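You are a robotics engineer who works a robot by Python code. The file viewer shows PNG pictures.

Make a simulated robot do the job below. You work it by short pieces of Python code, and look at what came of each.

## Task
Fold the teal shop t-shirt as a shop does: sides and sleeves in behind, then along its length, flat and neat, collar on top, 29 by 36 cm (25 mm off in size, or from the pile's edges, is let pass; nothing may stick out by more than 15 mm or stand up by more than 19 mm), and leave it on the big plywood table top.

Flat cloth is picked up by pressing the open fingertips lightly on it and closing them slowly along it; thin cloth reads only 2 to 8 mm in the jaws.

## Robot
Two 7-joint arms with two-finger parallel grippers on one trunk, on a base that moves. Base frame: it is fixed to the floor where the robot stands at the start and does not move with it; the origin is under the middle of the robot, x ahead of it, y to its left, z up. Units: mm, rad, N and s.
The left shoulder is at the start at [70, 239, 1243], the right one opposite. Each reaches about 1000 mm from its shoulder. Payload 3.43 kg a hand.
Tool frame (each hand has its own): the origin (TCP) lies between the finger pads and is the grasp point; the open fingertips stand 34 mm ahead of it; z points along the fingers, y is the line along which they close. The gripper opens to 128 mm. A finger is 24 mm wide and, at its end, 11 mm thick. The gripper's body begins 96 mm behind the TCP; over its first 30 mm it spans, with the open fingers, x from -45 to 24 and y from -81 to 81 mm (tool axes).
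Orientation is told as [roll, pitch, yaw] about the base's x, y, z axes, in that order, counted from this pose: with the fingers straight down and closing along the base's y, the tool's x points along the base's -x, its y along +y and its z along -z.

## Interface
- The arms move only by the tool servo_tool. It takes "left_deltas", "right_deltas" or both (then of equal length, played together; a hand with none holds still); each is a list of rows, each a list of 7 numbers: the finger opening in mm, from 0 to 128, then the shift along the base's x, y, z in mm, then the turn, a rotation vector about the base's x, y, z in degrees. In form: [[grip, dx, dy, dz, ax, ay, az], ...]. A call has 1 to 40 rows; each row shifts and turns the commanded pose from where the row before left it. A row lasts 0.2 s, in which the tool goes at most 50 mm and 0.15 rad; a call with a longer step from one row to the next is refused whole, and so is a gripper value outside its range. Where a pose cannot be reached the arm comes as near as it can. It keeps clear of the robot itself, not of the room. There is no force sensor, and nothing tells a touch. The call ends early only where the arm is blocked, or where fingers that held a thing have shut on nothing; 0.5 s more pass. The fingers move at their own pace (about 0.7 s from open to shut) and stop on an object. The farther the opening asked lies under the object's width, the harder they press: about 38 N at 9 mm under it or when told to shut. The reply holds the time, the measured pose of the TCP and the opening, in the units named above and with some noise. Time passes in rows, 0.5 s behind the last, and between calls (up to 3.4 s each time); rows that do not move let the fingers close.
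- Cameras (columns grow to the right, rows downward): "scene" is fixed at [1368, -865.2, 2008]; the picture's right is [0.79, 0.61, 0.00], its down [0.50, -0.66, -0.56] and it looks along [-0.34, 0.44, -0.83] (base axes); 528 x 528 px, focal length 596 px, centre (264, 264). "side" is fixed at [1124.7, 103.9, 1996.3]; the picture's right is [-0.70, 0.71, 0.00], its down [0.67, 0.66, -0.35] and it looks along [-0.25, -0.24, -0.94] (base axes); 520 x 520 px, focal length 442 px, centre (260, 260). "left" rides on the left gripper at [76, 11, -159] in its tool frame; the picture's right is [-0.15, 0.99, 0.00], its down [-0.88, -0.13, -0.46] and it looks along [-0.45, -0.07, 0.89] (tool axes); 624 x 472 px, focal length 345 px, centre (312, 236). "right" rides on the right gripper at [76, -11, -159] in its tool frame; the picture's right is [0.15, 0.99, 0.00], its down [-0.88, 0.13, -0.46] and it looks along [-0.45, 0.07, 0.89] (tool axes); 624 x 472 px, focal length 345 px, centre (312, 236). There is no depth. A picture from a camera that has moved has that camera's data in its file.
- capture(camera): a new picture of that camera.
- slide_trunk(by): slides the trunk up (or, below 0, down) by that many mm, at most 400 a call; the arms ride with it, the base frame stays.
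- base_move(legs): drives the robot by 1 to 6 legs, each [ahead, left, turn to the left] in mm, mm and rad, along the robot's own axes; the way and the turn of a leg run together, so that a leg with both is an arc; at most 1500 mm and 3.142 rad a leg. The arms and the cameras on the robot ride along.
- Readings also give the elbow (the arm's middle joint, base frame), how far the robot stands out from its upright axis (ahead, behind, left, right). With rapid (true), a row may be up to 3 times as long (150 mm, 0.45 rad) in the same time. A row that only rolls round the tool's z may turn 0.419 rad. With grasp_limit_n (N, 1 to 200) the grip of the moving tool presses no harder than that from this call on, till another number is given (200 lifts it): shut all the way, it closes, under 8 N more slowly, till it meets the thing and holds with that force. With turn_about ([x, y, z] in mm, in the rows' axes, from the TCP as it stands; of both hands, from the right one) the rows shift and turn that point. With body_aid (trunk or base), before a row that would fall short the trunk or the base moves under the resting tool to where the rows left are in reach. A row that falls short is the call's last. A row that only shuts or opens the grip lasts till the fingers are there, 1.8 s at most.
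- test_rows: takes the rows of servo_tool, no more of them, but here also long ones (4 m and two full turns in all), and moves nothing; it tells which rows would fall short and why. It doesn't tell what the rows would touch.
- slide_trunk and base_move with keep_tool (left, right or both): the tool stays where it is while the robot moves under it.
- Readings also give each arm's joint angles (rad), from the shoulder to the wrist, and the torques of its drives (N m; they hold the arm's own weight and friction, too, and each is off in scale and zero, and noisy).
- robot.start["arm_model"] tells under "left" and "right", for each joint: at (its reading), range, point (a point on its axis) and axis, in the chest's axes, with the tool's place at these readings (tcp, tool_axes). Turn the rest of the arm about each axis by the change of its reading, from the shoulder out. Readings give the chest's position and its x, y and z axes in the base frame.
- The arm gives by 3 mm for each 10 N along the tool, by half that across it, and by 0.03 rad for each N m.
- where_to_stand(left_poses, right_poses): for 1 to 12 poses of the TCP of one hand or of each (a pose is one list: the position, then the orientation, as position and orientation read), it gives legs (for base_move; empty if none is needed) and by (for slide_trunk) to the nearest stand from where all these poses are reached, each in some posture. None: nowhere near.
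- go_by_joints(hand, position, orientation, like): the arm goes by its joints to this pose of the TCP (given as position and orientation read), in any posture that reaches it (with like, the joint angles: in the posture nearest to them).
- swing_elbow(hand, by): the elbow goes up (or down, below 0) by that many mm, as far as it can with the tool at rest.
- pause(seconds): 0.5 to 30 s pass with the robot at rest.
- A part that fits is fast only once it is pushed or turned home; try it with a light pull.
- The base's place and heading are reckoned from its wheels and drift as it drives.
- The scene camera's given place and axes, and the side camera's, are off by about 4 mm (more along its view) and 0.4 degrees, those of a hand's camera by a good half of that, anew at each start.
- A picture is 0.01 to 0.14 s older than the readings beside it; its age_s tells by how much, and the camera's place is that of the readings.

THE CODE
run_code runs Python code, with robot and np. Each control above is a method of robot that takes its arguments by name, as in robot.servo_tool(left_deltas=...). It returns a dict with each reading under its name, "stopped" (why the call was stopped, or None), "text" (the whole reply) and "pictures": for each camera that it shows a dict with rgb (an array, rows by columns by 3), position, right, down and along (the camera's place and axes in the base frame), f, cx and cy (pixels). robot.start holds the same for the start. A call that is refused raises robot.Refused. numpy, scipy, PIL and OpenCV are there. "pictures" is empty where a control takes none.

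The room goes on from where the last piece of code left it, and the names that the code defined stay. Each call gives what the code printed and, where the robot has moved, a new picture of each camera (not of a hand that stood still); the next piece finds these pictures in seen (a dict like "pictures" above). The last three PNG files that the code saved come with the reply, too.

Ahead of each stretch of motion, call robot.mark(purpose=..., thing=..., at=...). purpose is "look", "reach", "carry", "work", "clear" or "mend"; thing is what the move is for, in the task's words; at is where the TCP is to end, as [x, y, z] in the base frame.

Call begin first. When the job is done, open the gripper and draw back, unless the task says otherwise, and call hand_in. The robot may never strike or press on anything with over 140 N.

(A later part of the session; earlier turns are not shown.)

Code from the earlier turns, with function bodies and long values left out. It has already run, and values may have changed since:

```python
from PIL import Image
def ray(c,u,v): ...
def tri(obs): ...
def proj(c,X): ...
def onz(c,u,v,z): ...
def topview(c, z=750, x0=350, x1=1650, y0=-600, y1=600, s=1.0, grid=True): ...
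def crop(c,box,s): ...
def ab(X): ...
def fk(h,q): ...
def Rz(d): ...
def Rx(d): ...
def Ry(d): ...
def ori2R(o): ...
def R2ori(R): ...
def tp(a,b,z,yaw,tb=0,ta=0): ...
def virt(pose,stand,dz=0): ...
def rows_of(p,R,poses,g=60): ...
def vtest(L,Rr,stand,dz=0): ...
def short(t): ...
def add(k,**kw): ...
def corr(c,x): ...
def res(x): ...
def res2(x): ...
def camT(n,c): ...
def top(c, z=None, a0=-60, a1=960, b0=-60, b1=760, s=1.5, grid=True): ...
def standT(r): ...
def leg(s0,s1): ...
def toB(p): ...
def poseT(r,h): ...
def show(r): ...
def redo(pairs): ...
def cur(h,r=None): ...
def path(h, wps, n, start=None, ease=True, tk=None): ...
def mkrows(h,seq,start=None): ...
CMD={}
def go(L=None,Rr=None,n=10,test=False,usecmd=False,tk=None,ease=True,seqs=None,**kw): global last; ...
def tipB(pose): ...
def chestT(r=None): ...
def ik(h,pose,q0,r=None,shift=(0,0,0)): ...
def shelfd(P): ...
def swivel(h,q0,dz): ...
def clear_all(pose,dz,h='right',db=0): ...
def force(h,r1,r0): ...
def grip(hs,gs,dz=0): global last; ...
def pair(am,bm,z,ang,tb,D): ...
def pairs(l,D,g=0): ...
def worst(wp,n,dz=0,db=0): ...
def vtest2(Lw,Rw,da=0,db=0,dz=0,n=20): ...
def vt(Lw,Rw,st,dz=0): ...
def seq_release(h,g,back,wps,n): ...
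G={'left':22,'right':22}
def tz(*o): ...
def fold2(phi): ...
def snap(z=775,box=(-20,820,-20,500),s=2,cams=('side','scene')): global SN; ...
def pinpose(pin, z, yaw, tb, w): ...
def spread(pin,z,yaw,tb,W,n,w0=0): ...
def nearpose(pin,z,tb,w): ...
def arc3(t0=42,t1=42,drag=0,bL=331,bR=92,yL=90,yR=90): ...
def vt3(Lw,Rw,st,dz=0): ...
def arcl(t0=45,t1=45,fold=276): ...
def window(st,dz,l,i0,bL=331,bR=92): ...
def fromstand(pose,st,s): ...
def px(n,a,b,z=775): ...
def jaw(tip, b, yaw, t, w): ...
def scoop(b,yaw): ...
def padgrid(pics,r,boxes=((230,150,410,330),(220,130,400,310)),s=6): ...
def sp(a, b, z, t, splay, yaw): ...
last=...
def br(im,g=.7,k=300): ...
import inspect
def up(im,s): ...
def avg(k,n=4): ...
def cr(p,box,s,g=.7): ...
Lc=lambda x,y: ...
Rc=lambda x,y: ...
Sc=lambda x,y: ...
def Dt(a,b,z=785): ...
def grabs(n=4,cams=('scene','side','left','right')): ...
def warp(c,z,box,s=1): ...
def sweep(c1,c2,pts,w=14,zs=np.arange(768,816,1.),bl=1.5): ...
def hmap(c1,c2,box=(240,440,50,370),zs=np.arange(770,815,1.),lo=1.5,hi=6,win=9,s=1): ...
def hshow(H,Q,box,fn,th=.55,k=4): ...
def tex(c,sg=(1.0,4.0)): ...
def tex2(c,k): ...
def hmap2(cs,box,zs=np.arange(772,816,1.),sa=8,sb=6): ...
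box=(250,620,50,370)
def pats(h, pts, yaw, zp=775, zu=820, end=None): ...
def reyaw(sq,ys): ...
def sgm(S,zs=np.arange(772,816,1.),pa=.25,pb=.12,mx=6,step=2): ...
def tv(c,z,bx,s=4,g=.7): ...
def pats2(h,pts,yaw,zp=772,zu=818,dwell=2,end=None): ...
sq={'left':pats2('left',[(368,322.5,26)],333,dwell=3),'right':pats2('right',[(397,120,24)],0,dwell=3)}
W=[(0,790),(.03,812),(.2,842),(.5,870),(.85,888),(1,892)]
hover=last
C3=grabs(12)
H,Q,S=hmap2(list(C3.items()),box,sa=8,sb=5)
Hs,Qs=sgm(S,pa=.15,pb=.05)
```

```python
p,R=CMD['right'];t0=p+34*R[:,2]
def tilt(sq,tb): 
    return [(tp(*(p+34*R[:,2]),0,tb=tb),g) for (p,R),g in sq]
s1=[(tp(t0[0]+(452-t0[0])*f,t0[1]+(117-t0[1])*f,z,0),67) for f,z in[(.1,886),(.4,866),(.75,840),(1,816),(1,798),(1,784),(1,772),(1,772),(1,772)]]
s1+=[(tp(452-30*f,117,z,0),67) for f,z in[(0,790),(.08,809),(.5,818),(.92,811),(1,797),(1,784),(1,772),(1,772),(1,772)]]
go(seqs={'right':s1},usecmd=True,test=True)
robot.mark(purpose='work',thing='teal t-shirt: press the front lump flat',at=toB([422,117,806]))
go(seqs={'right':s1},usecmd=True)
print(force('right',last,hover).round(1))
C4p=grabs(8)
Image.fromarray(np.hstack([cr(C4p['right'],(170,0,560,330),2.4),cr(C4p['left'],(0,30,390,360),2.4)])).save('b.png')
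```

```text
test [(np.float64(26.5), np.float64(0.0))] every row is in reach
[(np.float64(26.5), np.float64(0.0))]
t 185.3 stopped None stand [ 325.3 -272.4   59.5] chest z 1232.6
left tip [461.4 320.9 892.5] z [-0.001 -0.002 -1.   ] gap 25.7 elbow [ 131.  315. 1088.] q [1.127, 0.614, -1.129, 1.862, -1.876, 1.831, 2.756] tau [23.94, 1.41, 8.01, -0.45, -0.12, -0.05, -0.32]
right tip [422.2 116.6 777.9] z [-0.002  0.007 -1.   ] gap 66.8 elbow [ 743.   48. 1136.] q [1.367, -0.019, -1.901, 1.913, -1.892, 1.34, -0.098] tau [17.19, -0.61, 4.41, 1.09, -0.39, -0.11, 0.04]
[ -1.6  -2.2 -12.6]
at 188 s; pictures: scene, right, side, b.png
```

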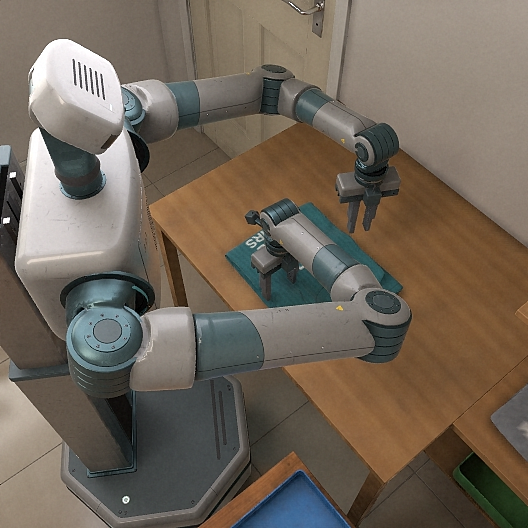

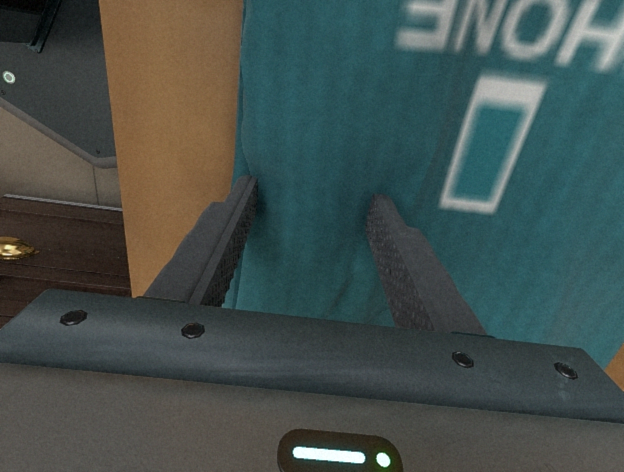

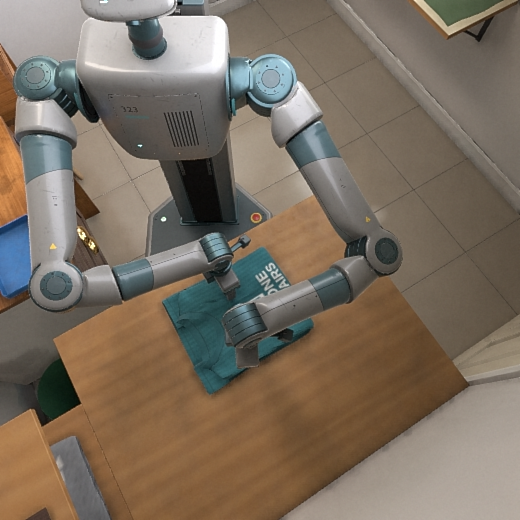

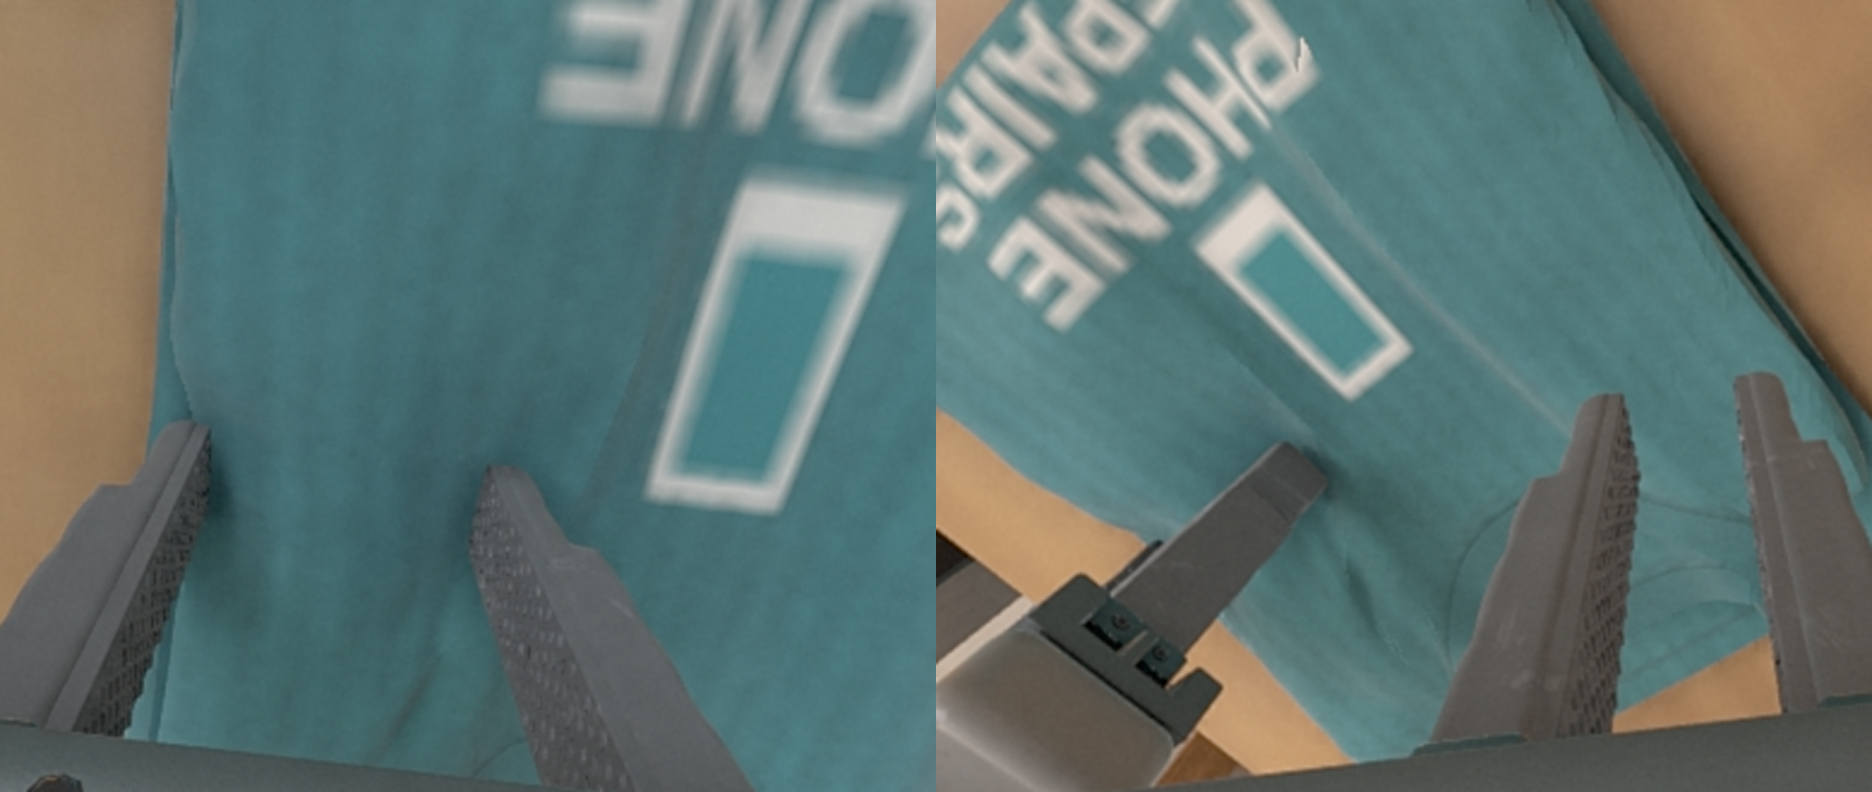

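```python
s1=[(tp(422+f*38,117-f*12,z,0),67) for f,z in W]
robot.mark(purpose='clear',thing='teal t-shirt',at=toB([460,105,926]))
go(seqs={'right':s1},usecmd=True)
hover=last
C4=grabs(12)
H,Q,S=hmap2(list(C4.items()),box,sa=8,sb=5)
Hs,Qs=sgm(S,pa=.15,pb=.05);hshow(Hs,Qs,box,'a.png',th=.1)
Image.fromarray(np.hstack([cr(C4['right'],(200,0,590,330),2.4),cr(C4['left'],(0,30,390,360),2.4)])).save('b.png')
```

```text
[(np.float64(30.8), np.float64(0.0))]
t 189.2 stopped None stand [ 325.2 -272.4   59.5] chest z 1231.6
left tip [461.4 321.3 892.7] z [-0.001 -0.003 -1.   ] gap 25.7 elbow [ 131.  315. 1088.] q [1.129, 0.614, -1.127, 1.864, -1.874, 1.834, 2.758] tau [23.66, 1.84, 8.29, 0.04, -0.15, -0.04, -0.28]
right tip [461.1 103.5 892.6] z [-0.002 -0.002 -1.   ] gap 66.8 elbow [ 788.   36. 1217.] q [1.55, 0.089, -1.749, 2.089, -1.682, 1.424, -0.094] tau [22.78, 1.26, 9.66, 1.3, -0.3, 0.21, -0.02]
at 189 s; pictures: scene, right, side, a.png, b.png
```

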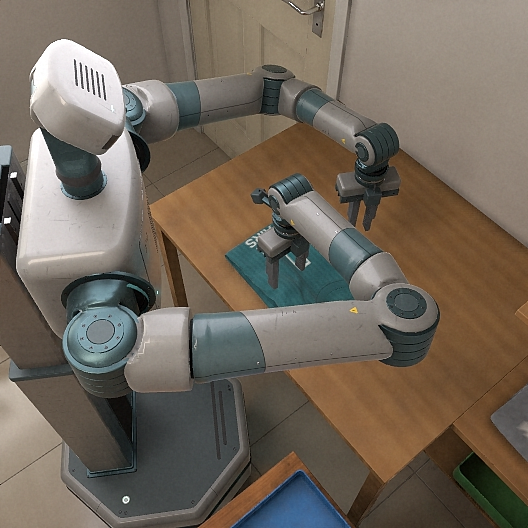

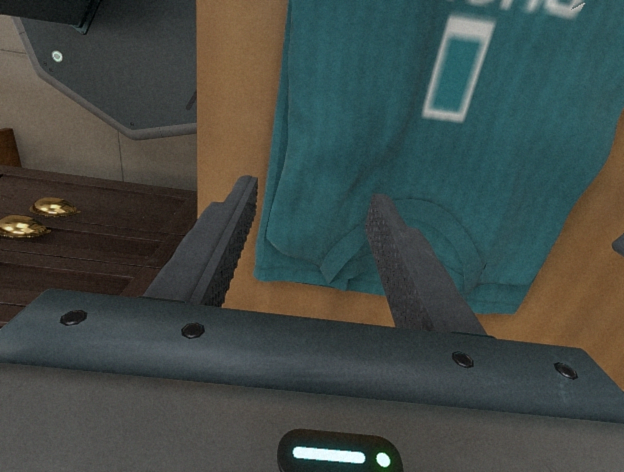

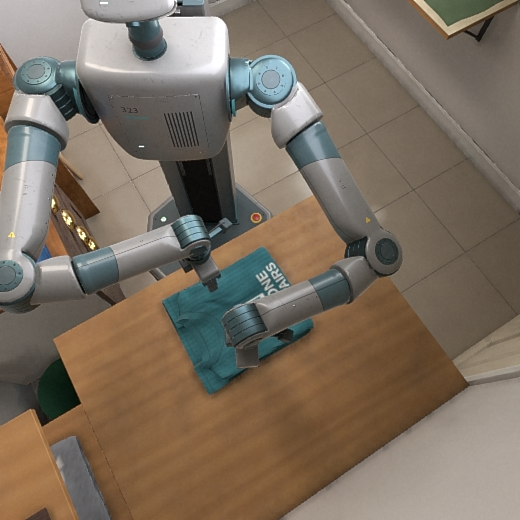

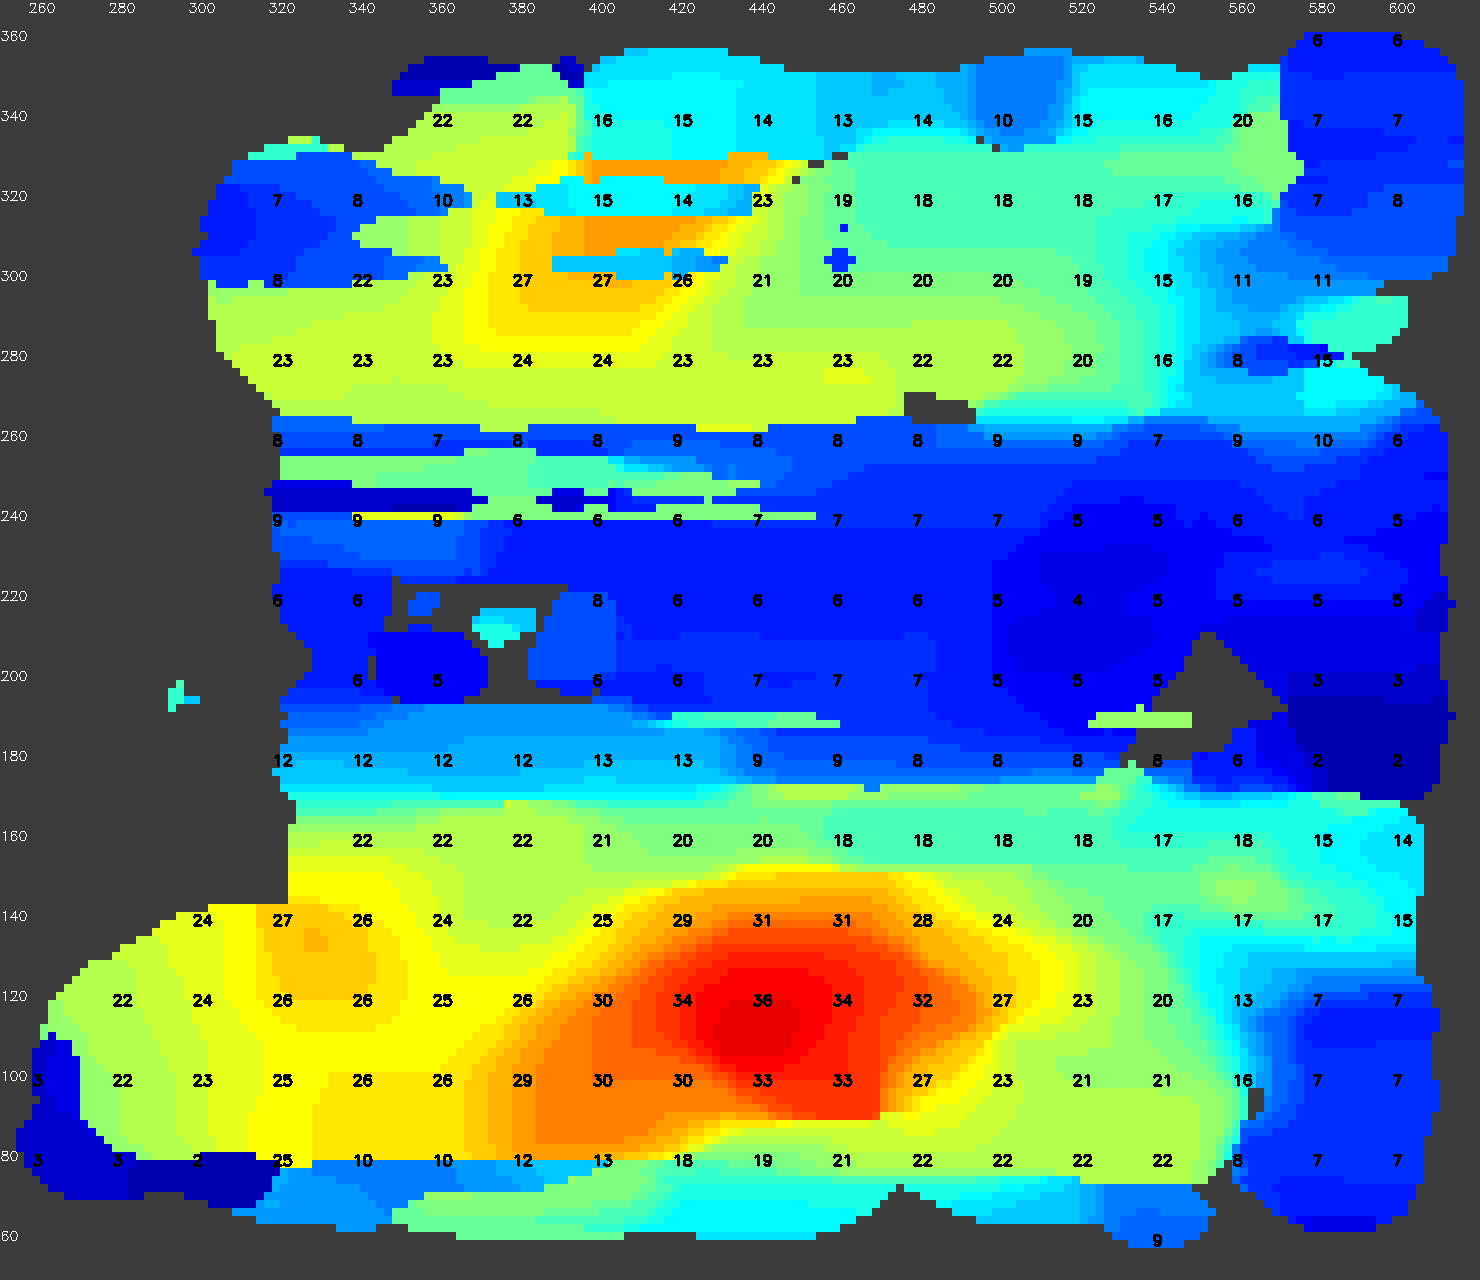

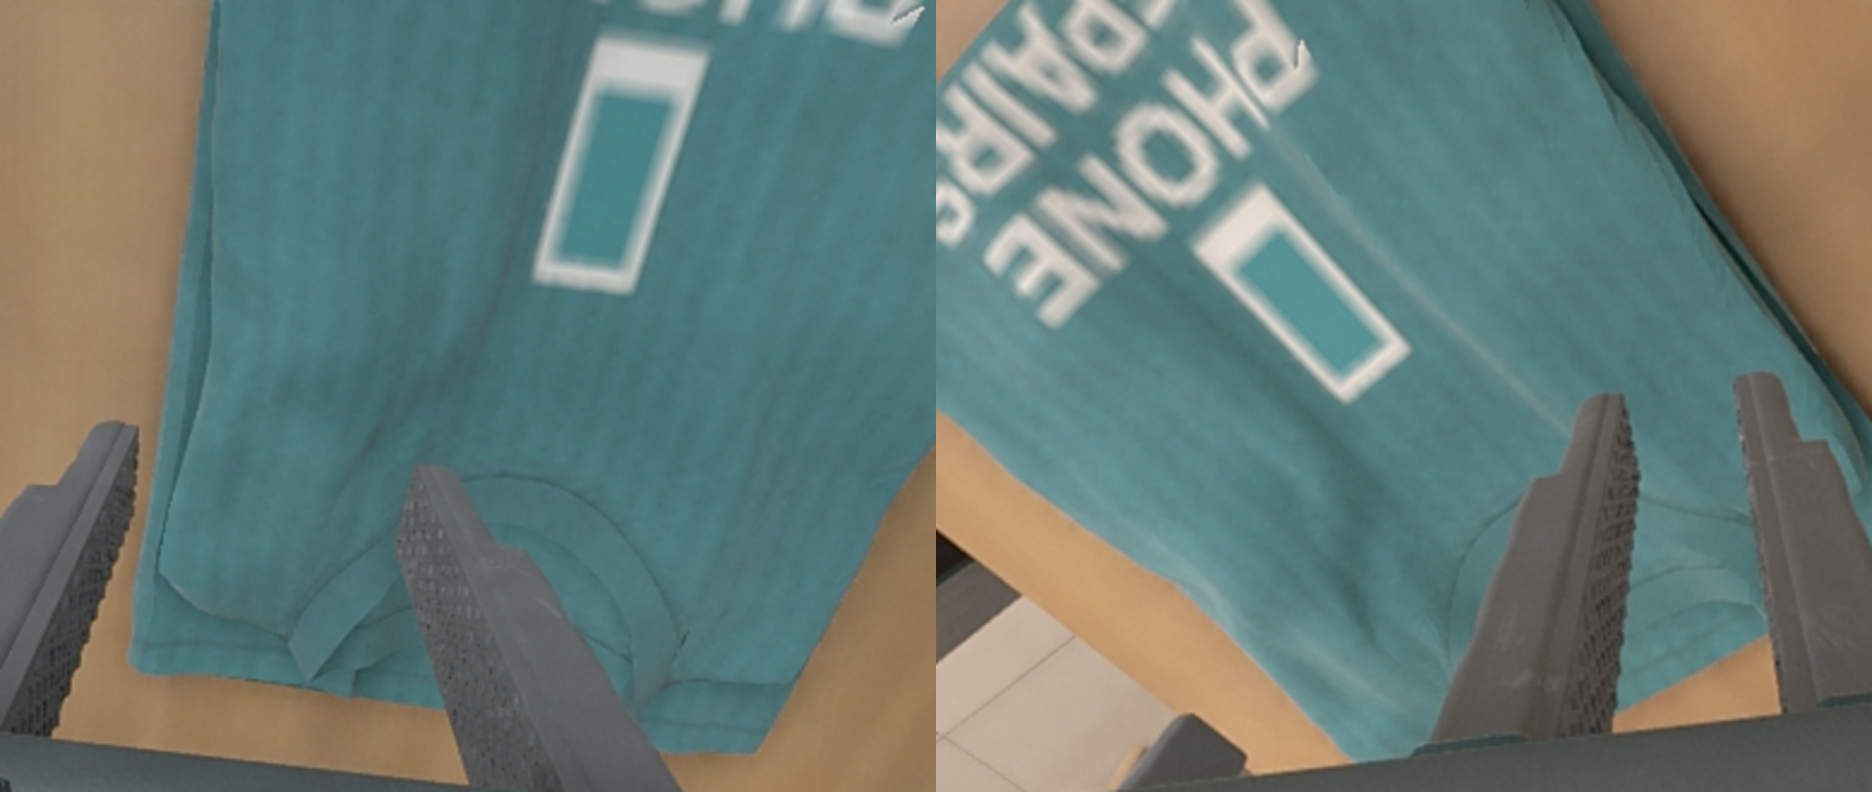

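```python
for ta,yl in((22,270),(15,270),(20,300)):
    Lw=[(tp(470,290,890,310,ta=5),0),(tp(480,160,860,yl,ta=ta),0),(tp(500,108,815,yl,ta=ta),0),(tp(500,108,784,yl,ta=ta),0),(tp(430,104,784,yl,ta=ta),0),(tp(350,100,784,yl,ta=ta),0),(tp(330,110,850,yl,ta=ta),0)]
    Rw=[(tp(540,100,880,-45,ta=-15),0),(tp(545,100,830,-90,ta=-30),0),(tp(543,102,790,-90,ta=-30),0),(tp(543,102,775,-90,ta=-30),0),(tp(543,102,775,-90,ta=-30),0),(tp(543,102,775,-90,ta=-30),0),(tp(560,100,850,-90,ta=-30),0)]
    go(Lw,Rw,n=40,tk=[0,1.5,3,4,4.5,5.5,6.5,7.5],ease=False,test=True,usecmd=True)
```

```text
test [(np.float64(20.4), np.float64(5.4)), (np.float64(21.4), np.float64(5.9))] left hand would fall short: row 32, 33, 34, 35, 36, 37, 38, 39, 40 (row 32: joint 4 at its end ; short by 16.0 mm and 0.0 rad; the last pose is in reach with the trunk moved by 100.0 mm)
test [(np.float64(20.4), np.float64(5.1)), (np.float64(21.4), np.float64(5.9))] left hand would fall short: row 33, 34, 35, 36, 37, 38, 39, 40 (row 33: joint 4 at its end ; short by 15.0 mm and 0.0 rad; the last pose is in reach with the trunk moved by 100.0 mm)
test [(np.float64(20.4), np.float64(2.9)), (np.float64(21.4), np.float64(5.9))] left hand would fall short: row 32, 33, 34, 35, 36, 37, 38, 39, 40 (row 32: joint 4 at its end ; short by 10.0 mm and 0.0 rad; the last pose is in reach with the trunk moved by 100.0 mm)
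at 189 s; pictures: scene, side
```

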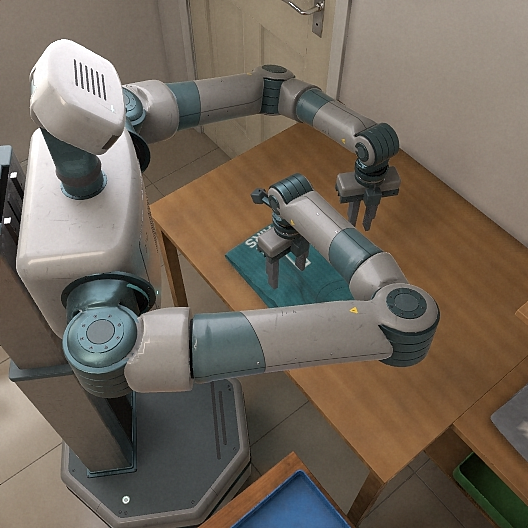

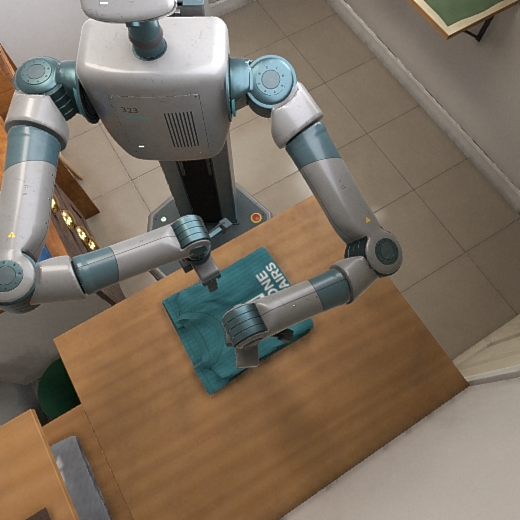

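```python
st=robot.start['pictures']
Image.fromarray(top(camT('side',st['side']),z=772,a0=0,a1=905,b0=-20,b1=700,s=1.6)).save('a.png')
names=[k for k,v in globals().items() if isinstance(v,dict) and any(q in v for q in('scene','side','pictures'))]
print(names)
import os;print(sorted(os.listdir('.'))[:80])
```

```text
['seen', 'P0', 'r', 'st', 'fl', 'CC', 'last', 'PB', 'PC', 'prev', 'PD', 'PE', 'C', 'SN', 'PF', 'PG', 'PH', 'PI', 'CI', 'PJ', 'CJ', 'PK', 'CK', 'PL', 'CL', 'PM', 'CM', 'PP', 'PA', 'CB', 'hover', 'C0', 'C1', 'C2', 'C3', 'C4p', 'C4']
['.link', '.mark', '.new', '.shown', 'a.png', 'b.png', 'c.png', 'c2.png', 'left_big.png', 'now.json', 'pics', 'printed.txt', 'right_big.png', 'scene_big.png', 'side_big.png', 't1.png', 't2.png', 't_left.png', 't_right.png']
at 189 s; pictures: a.png
```

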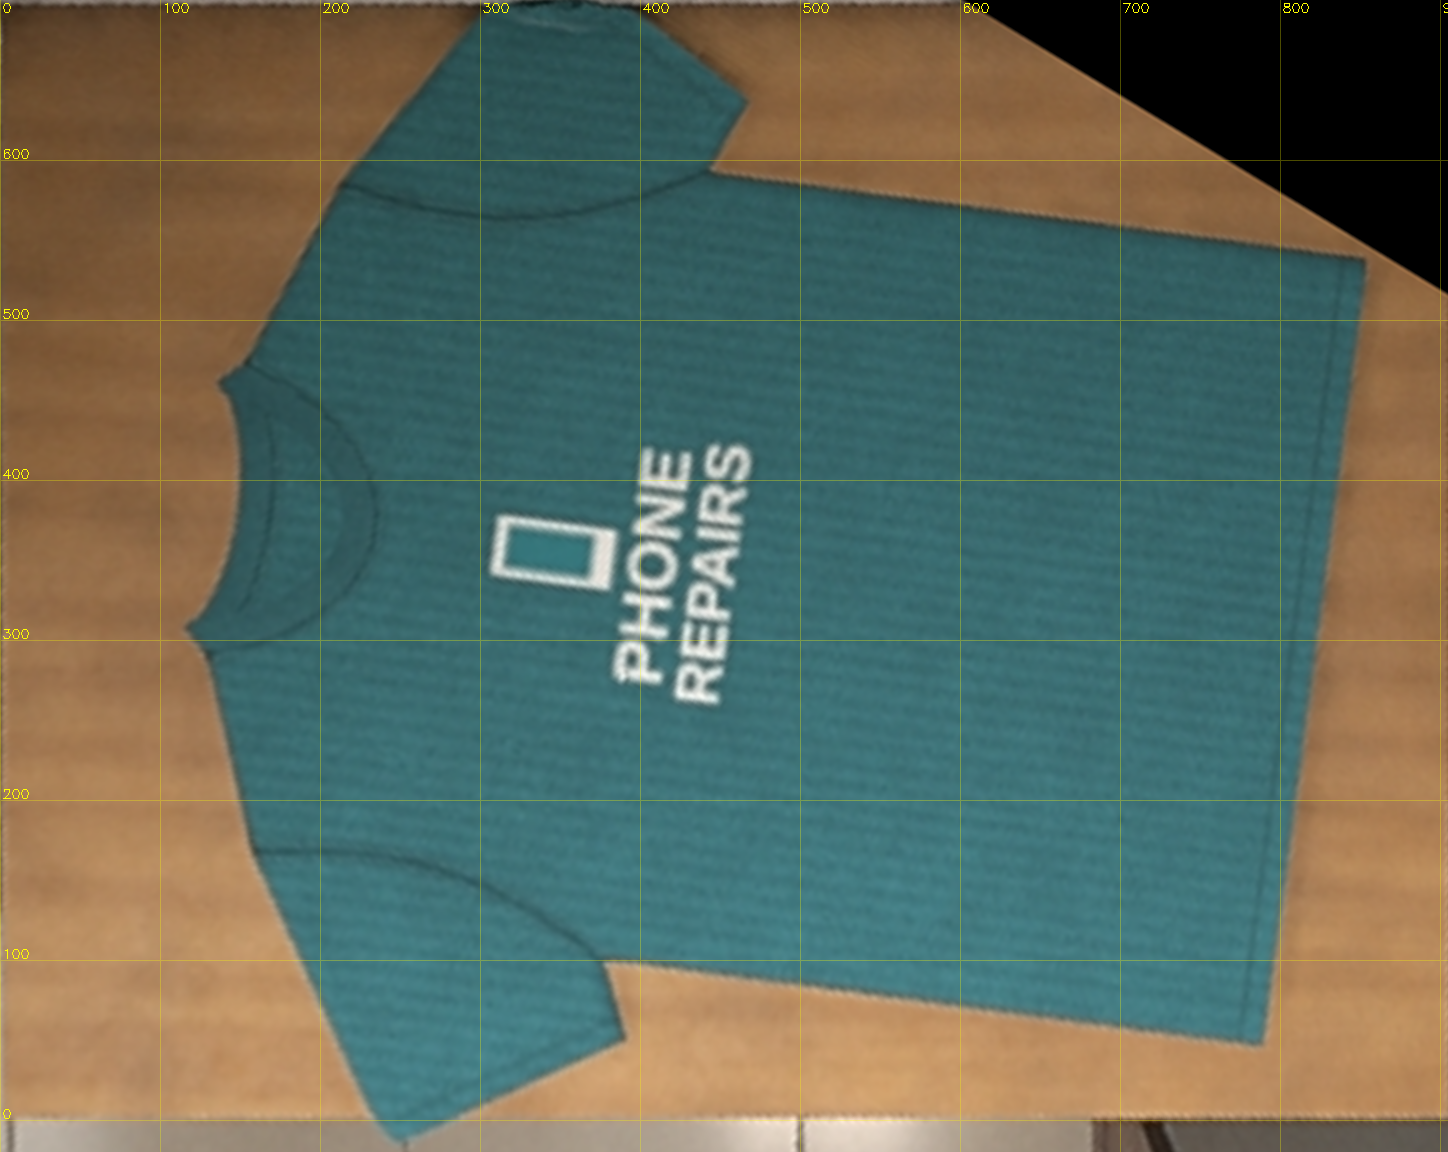

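```python
def vgo(Lw,Rw,dz,n,tk):
    a={}
    for h,w in(('left',Lw),('right',Rw)):
        w=[((p-np.array([0,0,dz]),R),g) for (p,R),g in w]
        a[h+'_deltas']=mkrows(h,path(h,w,n,CMD[h],False,tk),CMD[h])
    print(dz,short(robot.test_rows(**a)['text']))
ta,yl=20,280
Lw=[(tp(470,290,930,310,ta=5),0),(tp(480,160,870,yl,ta=ta),0),(tp(500,108,815,yl,ta=ta),0),(tp(500,108,784,yl,ta=ta),0),(tp(430,104,784,yl,ta=ta),0),(tp(325,104,784,yl,ta=ta),0),(tp(325,140,850,yl,ta=10),0)]
Rw=[(tp(540,100,920,-45,ta=-15),0),(tp(545,100,830,-90,ta=-30),0),(tp(543,102,790,-90,ta=-30),0),(tp(543,102,775,-90,ta=-30),0),(tp(543,102,775,-90,ta=-30),0),(tp(543,102,775,-90,ta=-30),0),(tp(560,100,850,-90,ta=-30),0)]
for dz in(80,110,140): vgo(Lw,Rw,dz,40,[0,1.5,3,4,4.5,5.5,6.5,7.5])
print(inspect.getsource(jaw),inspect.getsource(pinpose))
```

```text
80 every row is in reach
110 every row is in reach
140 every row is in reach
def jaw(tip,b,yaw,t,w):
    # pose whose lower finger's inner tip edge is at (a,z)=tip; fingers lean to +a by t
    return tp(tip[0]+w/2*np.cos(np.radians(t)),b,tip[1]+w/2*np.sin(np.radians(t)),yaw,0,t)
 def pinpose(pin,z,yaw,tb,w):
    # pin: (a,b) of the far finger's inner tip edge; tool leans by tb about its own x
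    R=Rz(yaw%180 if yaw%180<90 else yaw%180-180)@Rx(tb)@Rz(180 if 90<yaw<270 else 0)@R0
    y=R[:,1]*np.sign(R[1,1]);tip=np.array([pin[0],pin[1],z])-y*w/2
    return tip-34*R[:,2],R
at 189 s; pictures: scene, side
```

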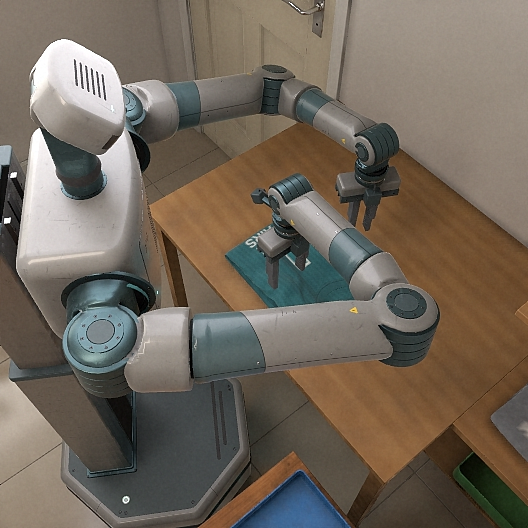

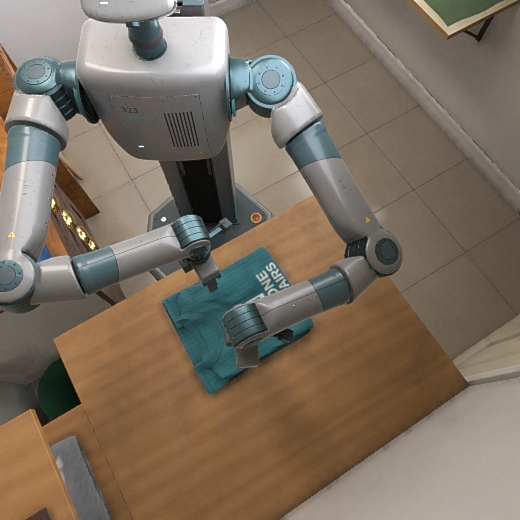

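```python
robot.mark(purpose='reach',thing='teal t-shirt: front lump',at=toB([486,108,820]))
last=robot.slide_trunk(by=85,keep_tool='both');show(last)
ta,yl=20,280
Lw=[(tp(455,290,888,312,ta=6),0),(tp(465,170,862,yl,ta=ta),0),(tp(492,110,825,yl,ta=ta),0),(tp(498,108,803,yl,ta=ta),0)]
Rw=[(tp(535,102,880,-40,ta=-16),0),(tp(548,102,845,-85,ta=-30),0),(tp(542,102,815,-90,ta=-30),0),(tp(541,102,800,-90,ta=-30),0)]
go(Lw,Rw,n=18,tk=[0,1.5,3,4.2,4.8],test=True)
```

```text
t 190.9 stopped None stand [ 325.2 -272.4   59.5] chest z 1314.5
left tip [461.1 321.3 891.9] z [-0.003 -0.002 -1.   ] gap 25.7 elbow [ 125.  299. 1133.] q [1.021, 0.611, -1.19, 1.799, -1.997, 1.707, 2.704] tau [23.61, 2.41, 8.15, 0.91, -0.18, 0.0, -0.25]
right tip [461.1 104.1 891.2] z [ 0.    -0.004 -1.   ] gap 66.8 elbow [ 781.   33. 1243.] q [1.426, 0.077, -1.873, 2.018, -1.843, 1.356, -0.11] tau [22.57, -0.63, 9.56, 2.34, -0.4, 0.12, 0.04]
test [(np.float64(31.3), np.float64(7.4)), (np.float64(20.3), np.float64(10.0))] every row is in reach
at 191 s; pictures: scene, side
```

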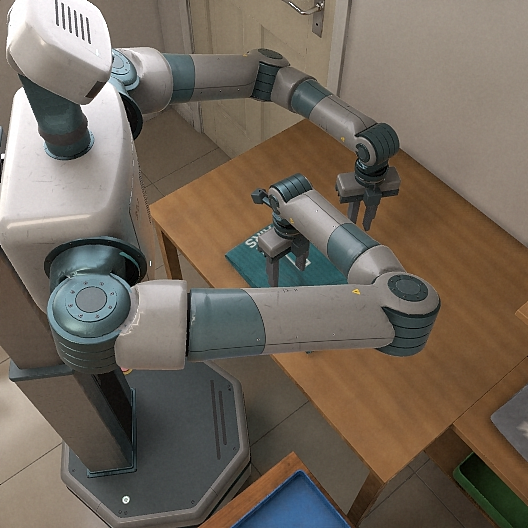

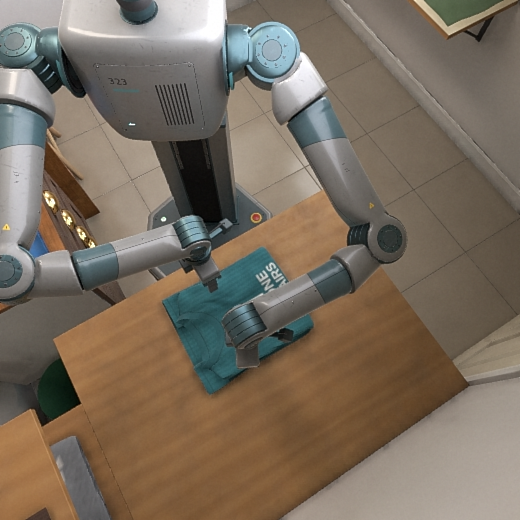

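```python
Lw=[(tp(455,290,888,312,ta=6),0),(tp(462,185,866,yl,ta=ta),0),(tp(490,114,832,yl,ta=ta),0),(tp(498,108,812,yl,ta=ta),0)]
Rw=[(tp(530,102,882,-36,ta=-15),0),(tp(548,102,852,-76,ta=-28),0),(tp(543,102,822,-90,ta=-30),0),(tp(541,102,805,-90,ta=-30),0)]
go(Lw,Rw,n=19,tk=[0,1.6,3.2,4.3,4.8],test=True)
go(Lw,Rw,n=19,tk=[0,1.6,3.2,4.3,4.8])
hover=last
```

```text
test [(np.float64(26.7), np.float64(6.5)), (np.float64(16.8), np.float64(7.9))] every row is in reach
[(np.float64(26.7), np.float64(6.5)), (np.float64(16.8), np.float64(7.9))]
t 195.8 stopped None stand [ 325.2 -272.4   59.5] chest z 1317.5
left tip [498.4 108.4 812.3] z [ 0.344  0.002 -0.939] gap 0.0 elbow [  94.  238. 1044.] q [0.73, 0.602, -1.405, 2.229, -2.484, 1.393, 2.227] tau [16.24, 2.44, 5.91, 2.67, -0.43, -0.48, -0.35]
right tip [540.4 101.9 806.6] z [-0.497  0.001 -0.868] gap 0.0 elbow [ 901. -135. 1133.] q [1.08, 0.532, -1.688, 1.838, -1.689, 0.976, 0.698] tau [21.06, 1.77, 8.95, 4.45, -0.17, -0.19, 0.08]
at 196 s; pictures: scene, right, left, side
```

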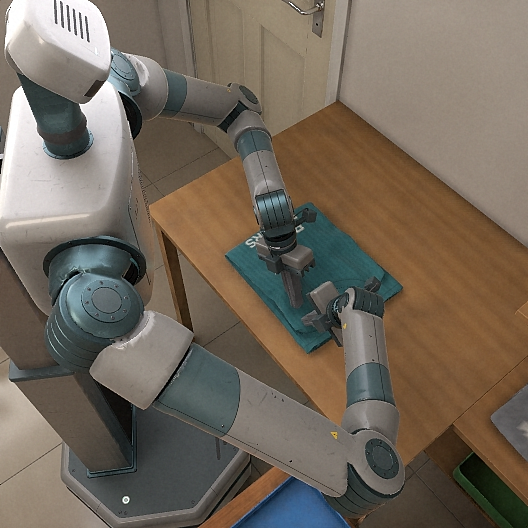

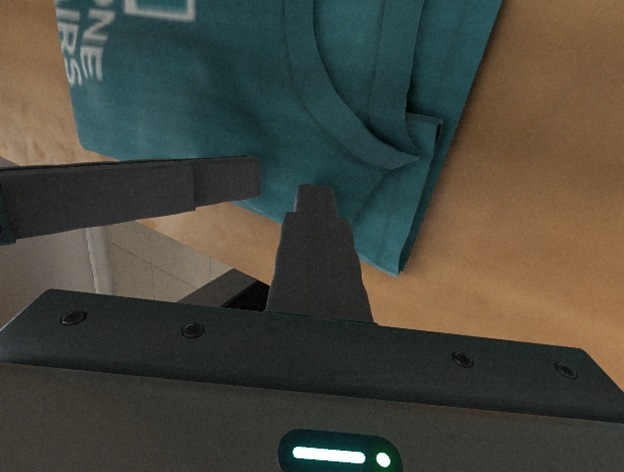

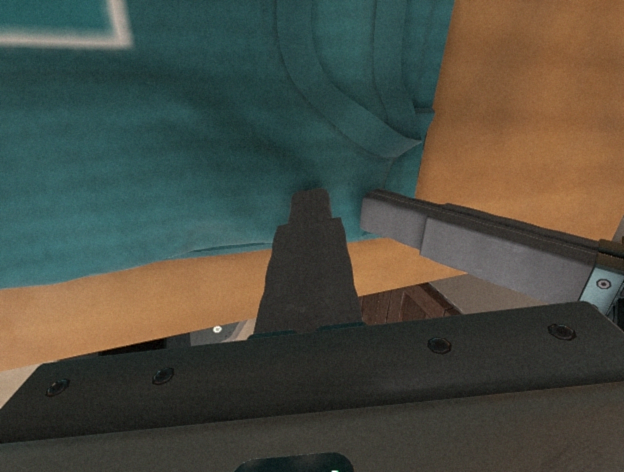

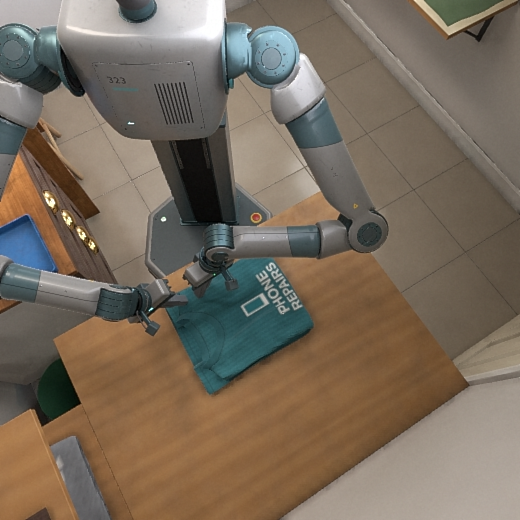

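```python
C5=grabs(12)
H,Q,S=hmap2(list(C5.items()),box,sa=8,sb=5)
Hs,Qs=sgm(S,pa=.15,pb=.05);hshow(Hs,Qs,box,'a.png',th=.1)
robot.mark(purpose='work',thing='teal t-shirt: hold the shoulder and stroke the lump out',at=toB([313,104,816]))
go(seqs={'left':[(tp(498,108,z,yl,ta=ta),0) for z in(808,799,791,786,784)],'right':[(tp(541,102,z,-90,ta=-30),0) for z in(797,787,779,774,772)]},usecmd=True)
for h in('left','right'): print(h,force(h,last,hover).round(1))
```

```text
[(np.float64(9.0), np.float64(0.0)), (np.float64(10.0), np.float64(0.0))]
t 197.2 stopped None stand [ 325.2 -272.4   59.5] chest z 1317.9
left tip [497.9 107.5 785.5] z [ 0.344  0.003 -0.939] gap 0.0 elbow [  89.  227. 1034.] q [0.688, 0.599, -1.417, 2.173, -2.525, 1.34, 2.196] tau [14.49, 1.71, 4.57, 1.98, -0.23, -0.33, -0.31]
right tip [540.5 101.9 780.5] z [-0.501  0.002 -0.865] gap 0.0 elbow [ 893. -137. 1118.] q [1.04, 0.518, -1.693, 1.777, -1.691, 0.949, 0.641] tau [14.86, 4.55, 4.17, 0.3, -1.71, 0.38, 0.0]
left [ 1.5 -1.5 -4.3]
right [  0.8   1.1 -16.8]
at 197 s; pictures: scene, right, left, side, a.png
```

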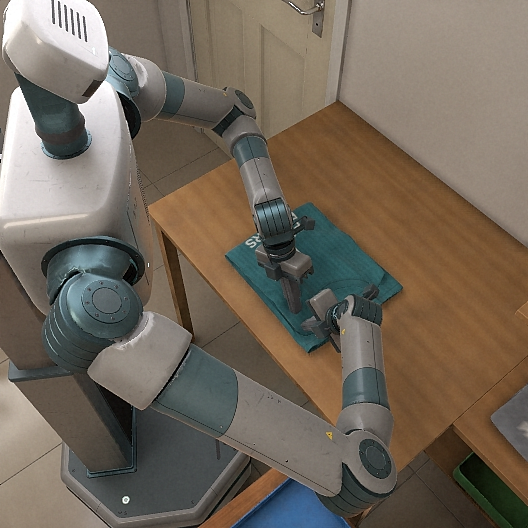

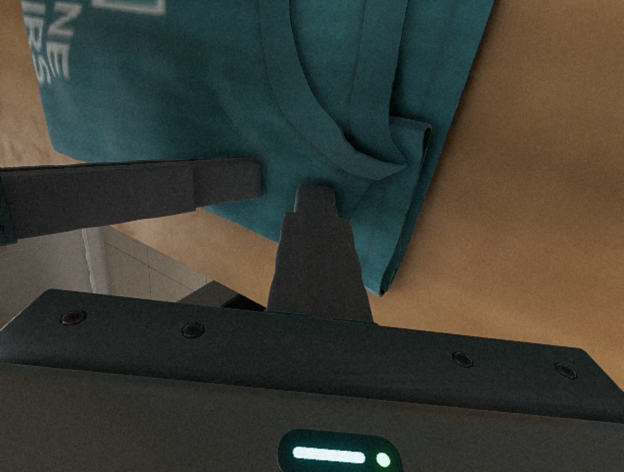

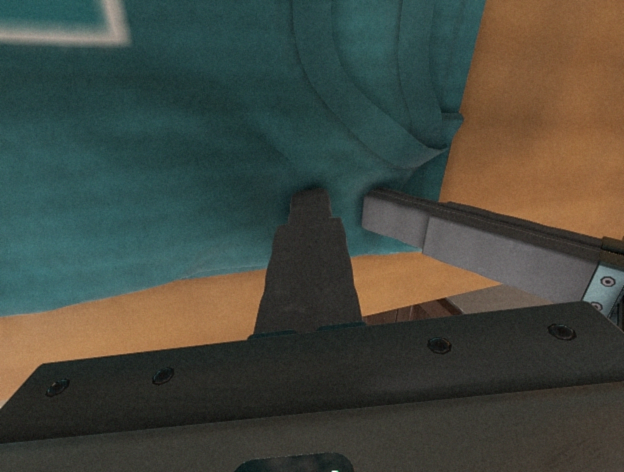

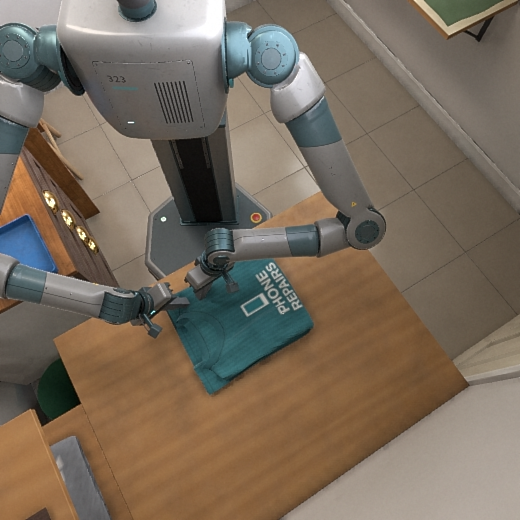

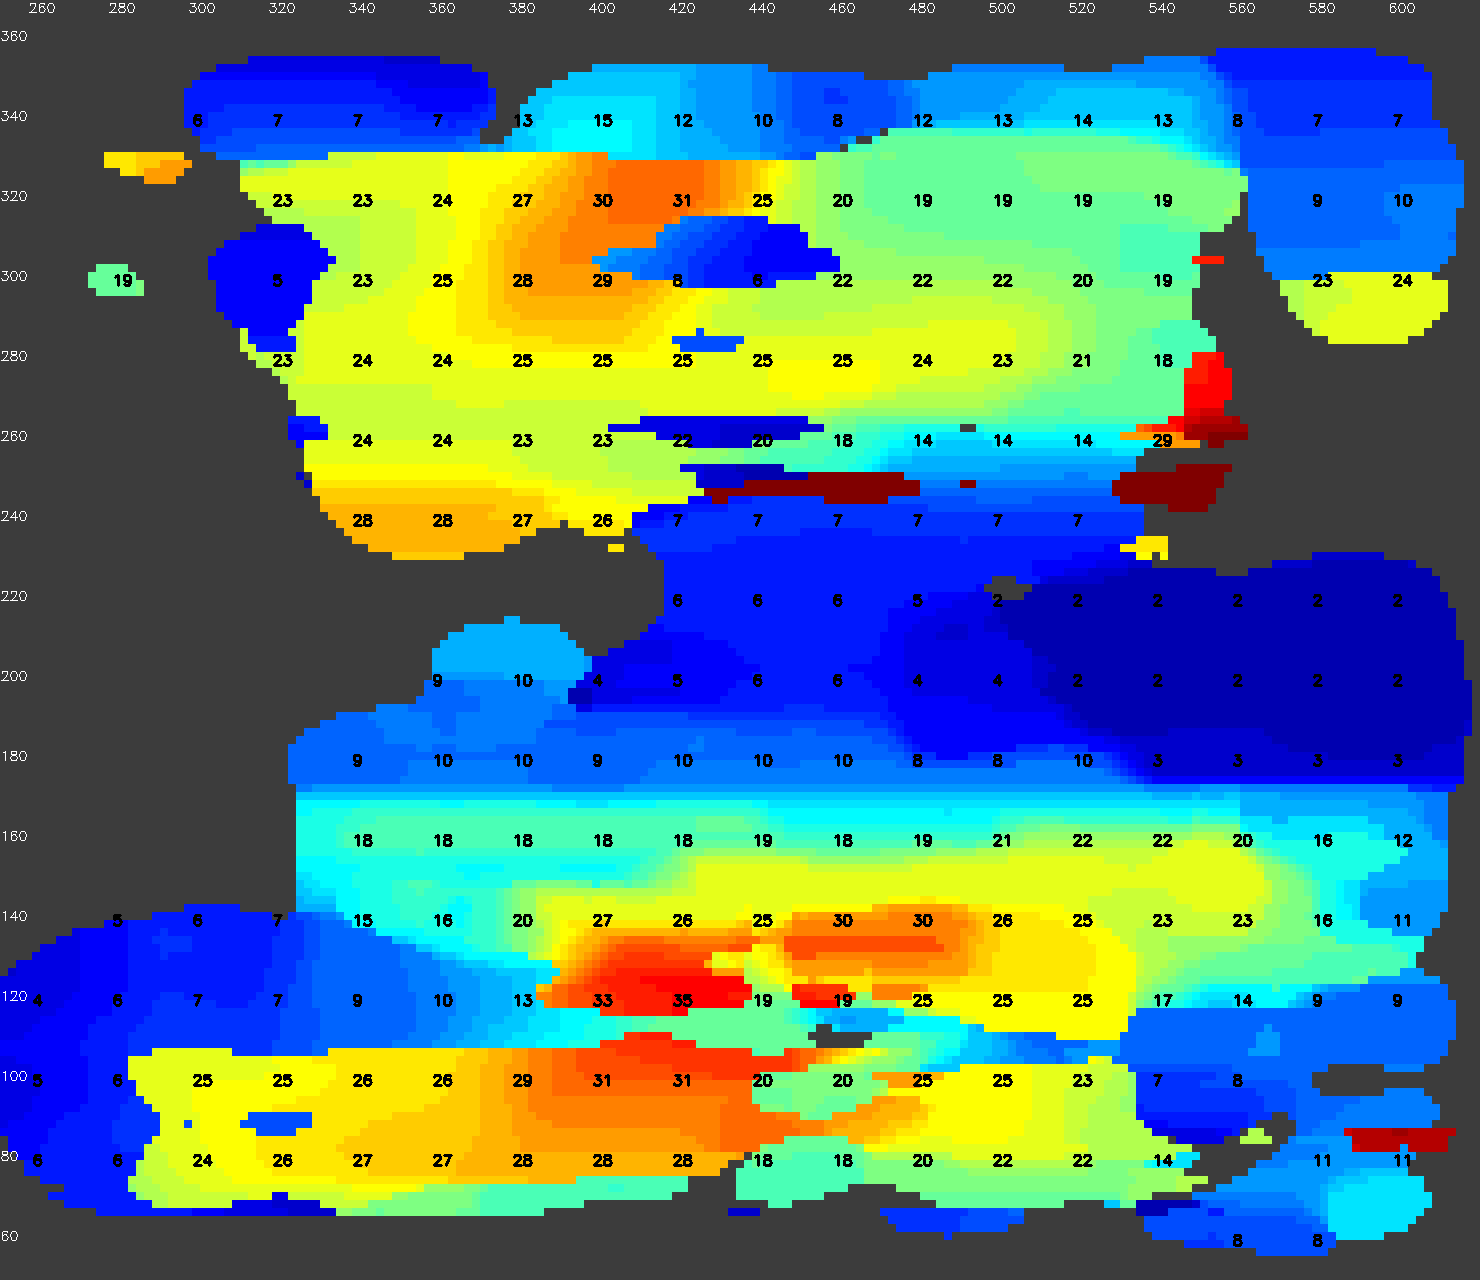

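```python
A=[497,491,481,469,457,445,433,421]
go(seqs={'left':[(tp(a,108-(498-a)*.03,784,yl,ta=ta),0) for a in A],'right':[(tp(541,102,769,-90,ta=-30),0) for a in A]},usecmd=True)
for h in('left','right'): print(h,force(h,last,hover).round(1))
snap(z=785,box=(200,680,20,400),s=3)
```

```text
[(np.float64(12.0), np.float64(0.0)), (np.float64(3.0), np.float64(0.0))]
t 199.2 stopped None stand [ 325.3 -272.4   59.5] chest z 1317.9
left tip [423.4 105.  787.8] z [ 0.355  0.003 -0.935] gap 0.0 elbow [  10.  220. 1056.] q [0.625, 0.784, -1.426, 2.306, -2.574, 1.269, 2.185] tau [10.69, 8.75, 2.01, 0.75, 0.34, 1.32, -0.24]
right tip [540.1 102.1 780.3] z [-0.506  0.002 -0.862] gap 0.0 elbow [ 892. -138. 1118.] q [1.038, 0.518, -1.691, 1.77, -1.682, 0.948, 0.632] tau [14.63, 5.11, 1.88, -0.86, -2.43, 0.86, 0.06]
left [-12.6  -0.9  -4.1]
right [  1.8   1.3 -20.6]
at 199 s; pictures: scene, left, side, t1.png, t2.png
```

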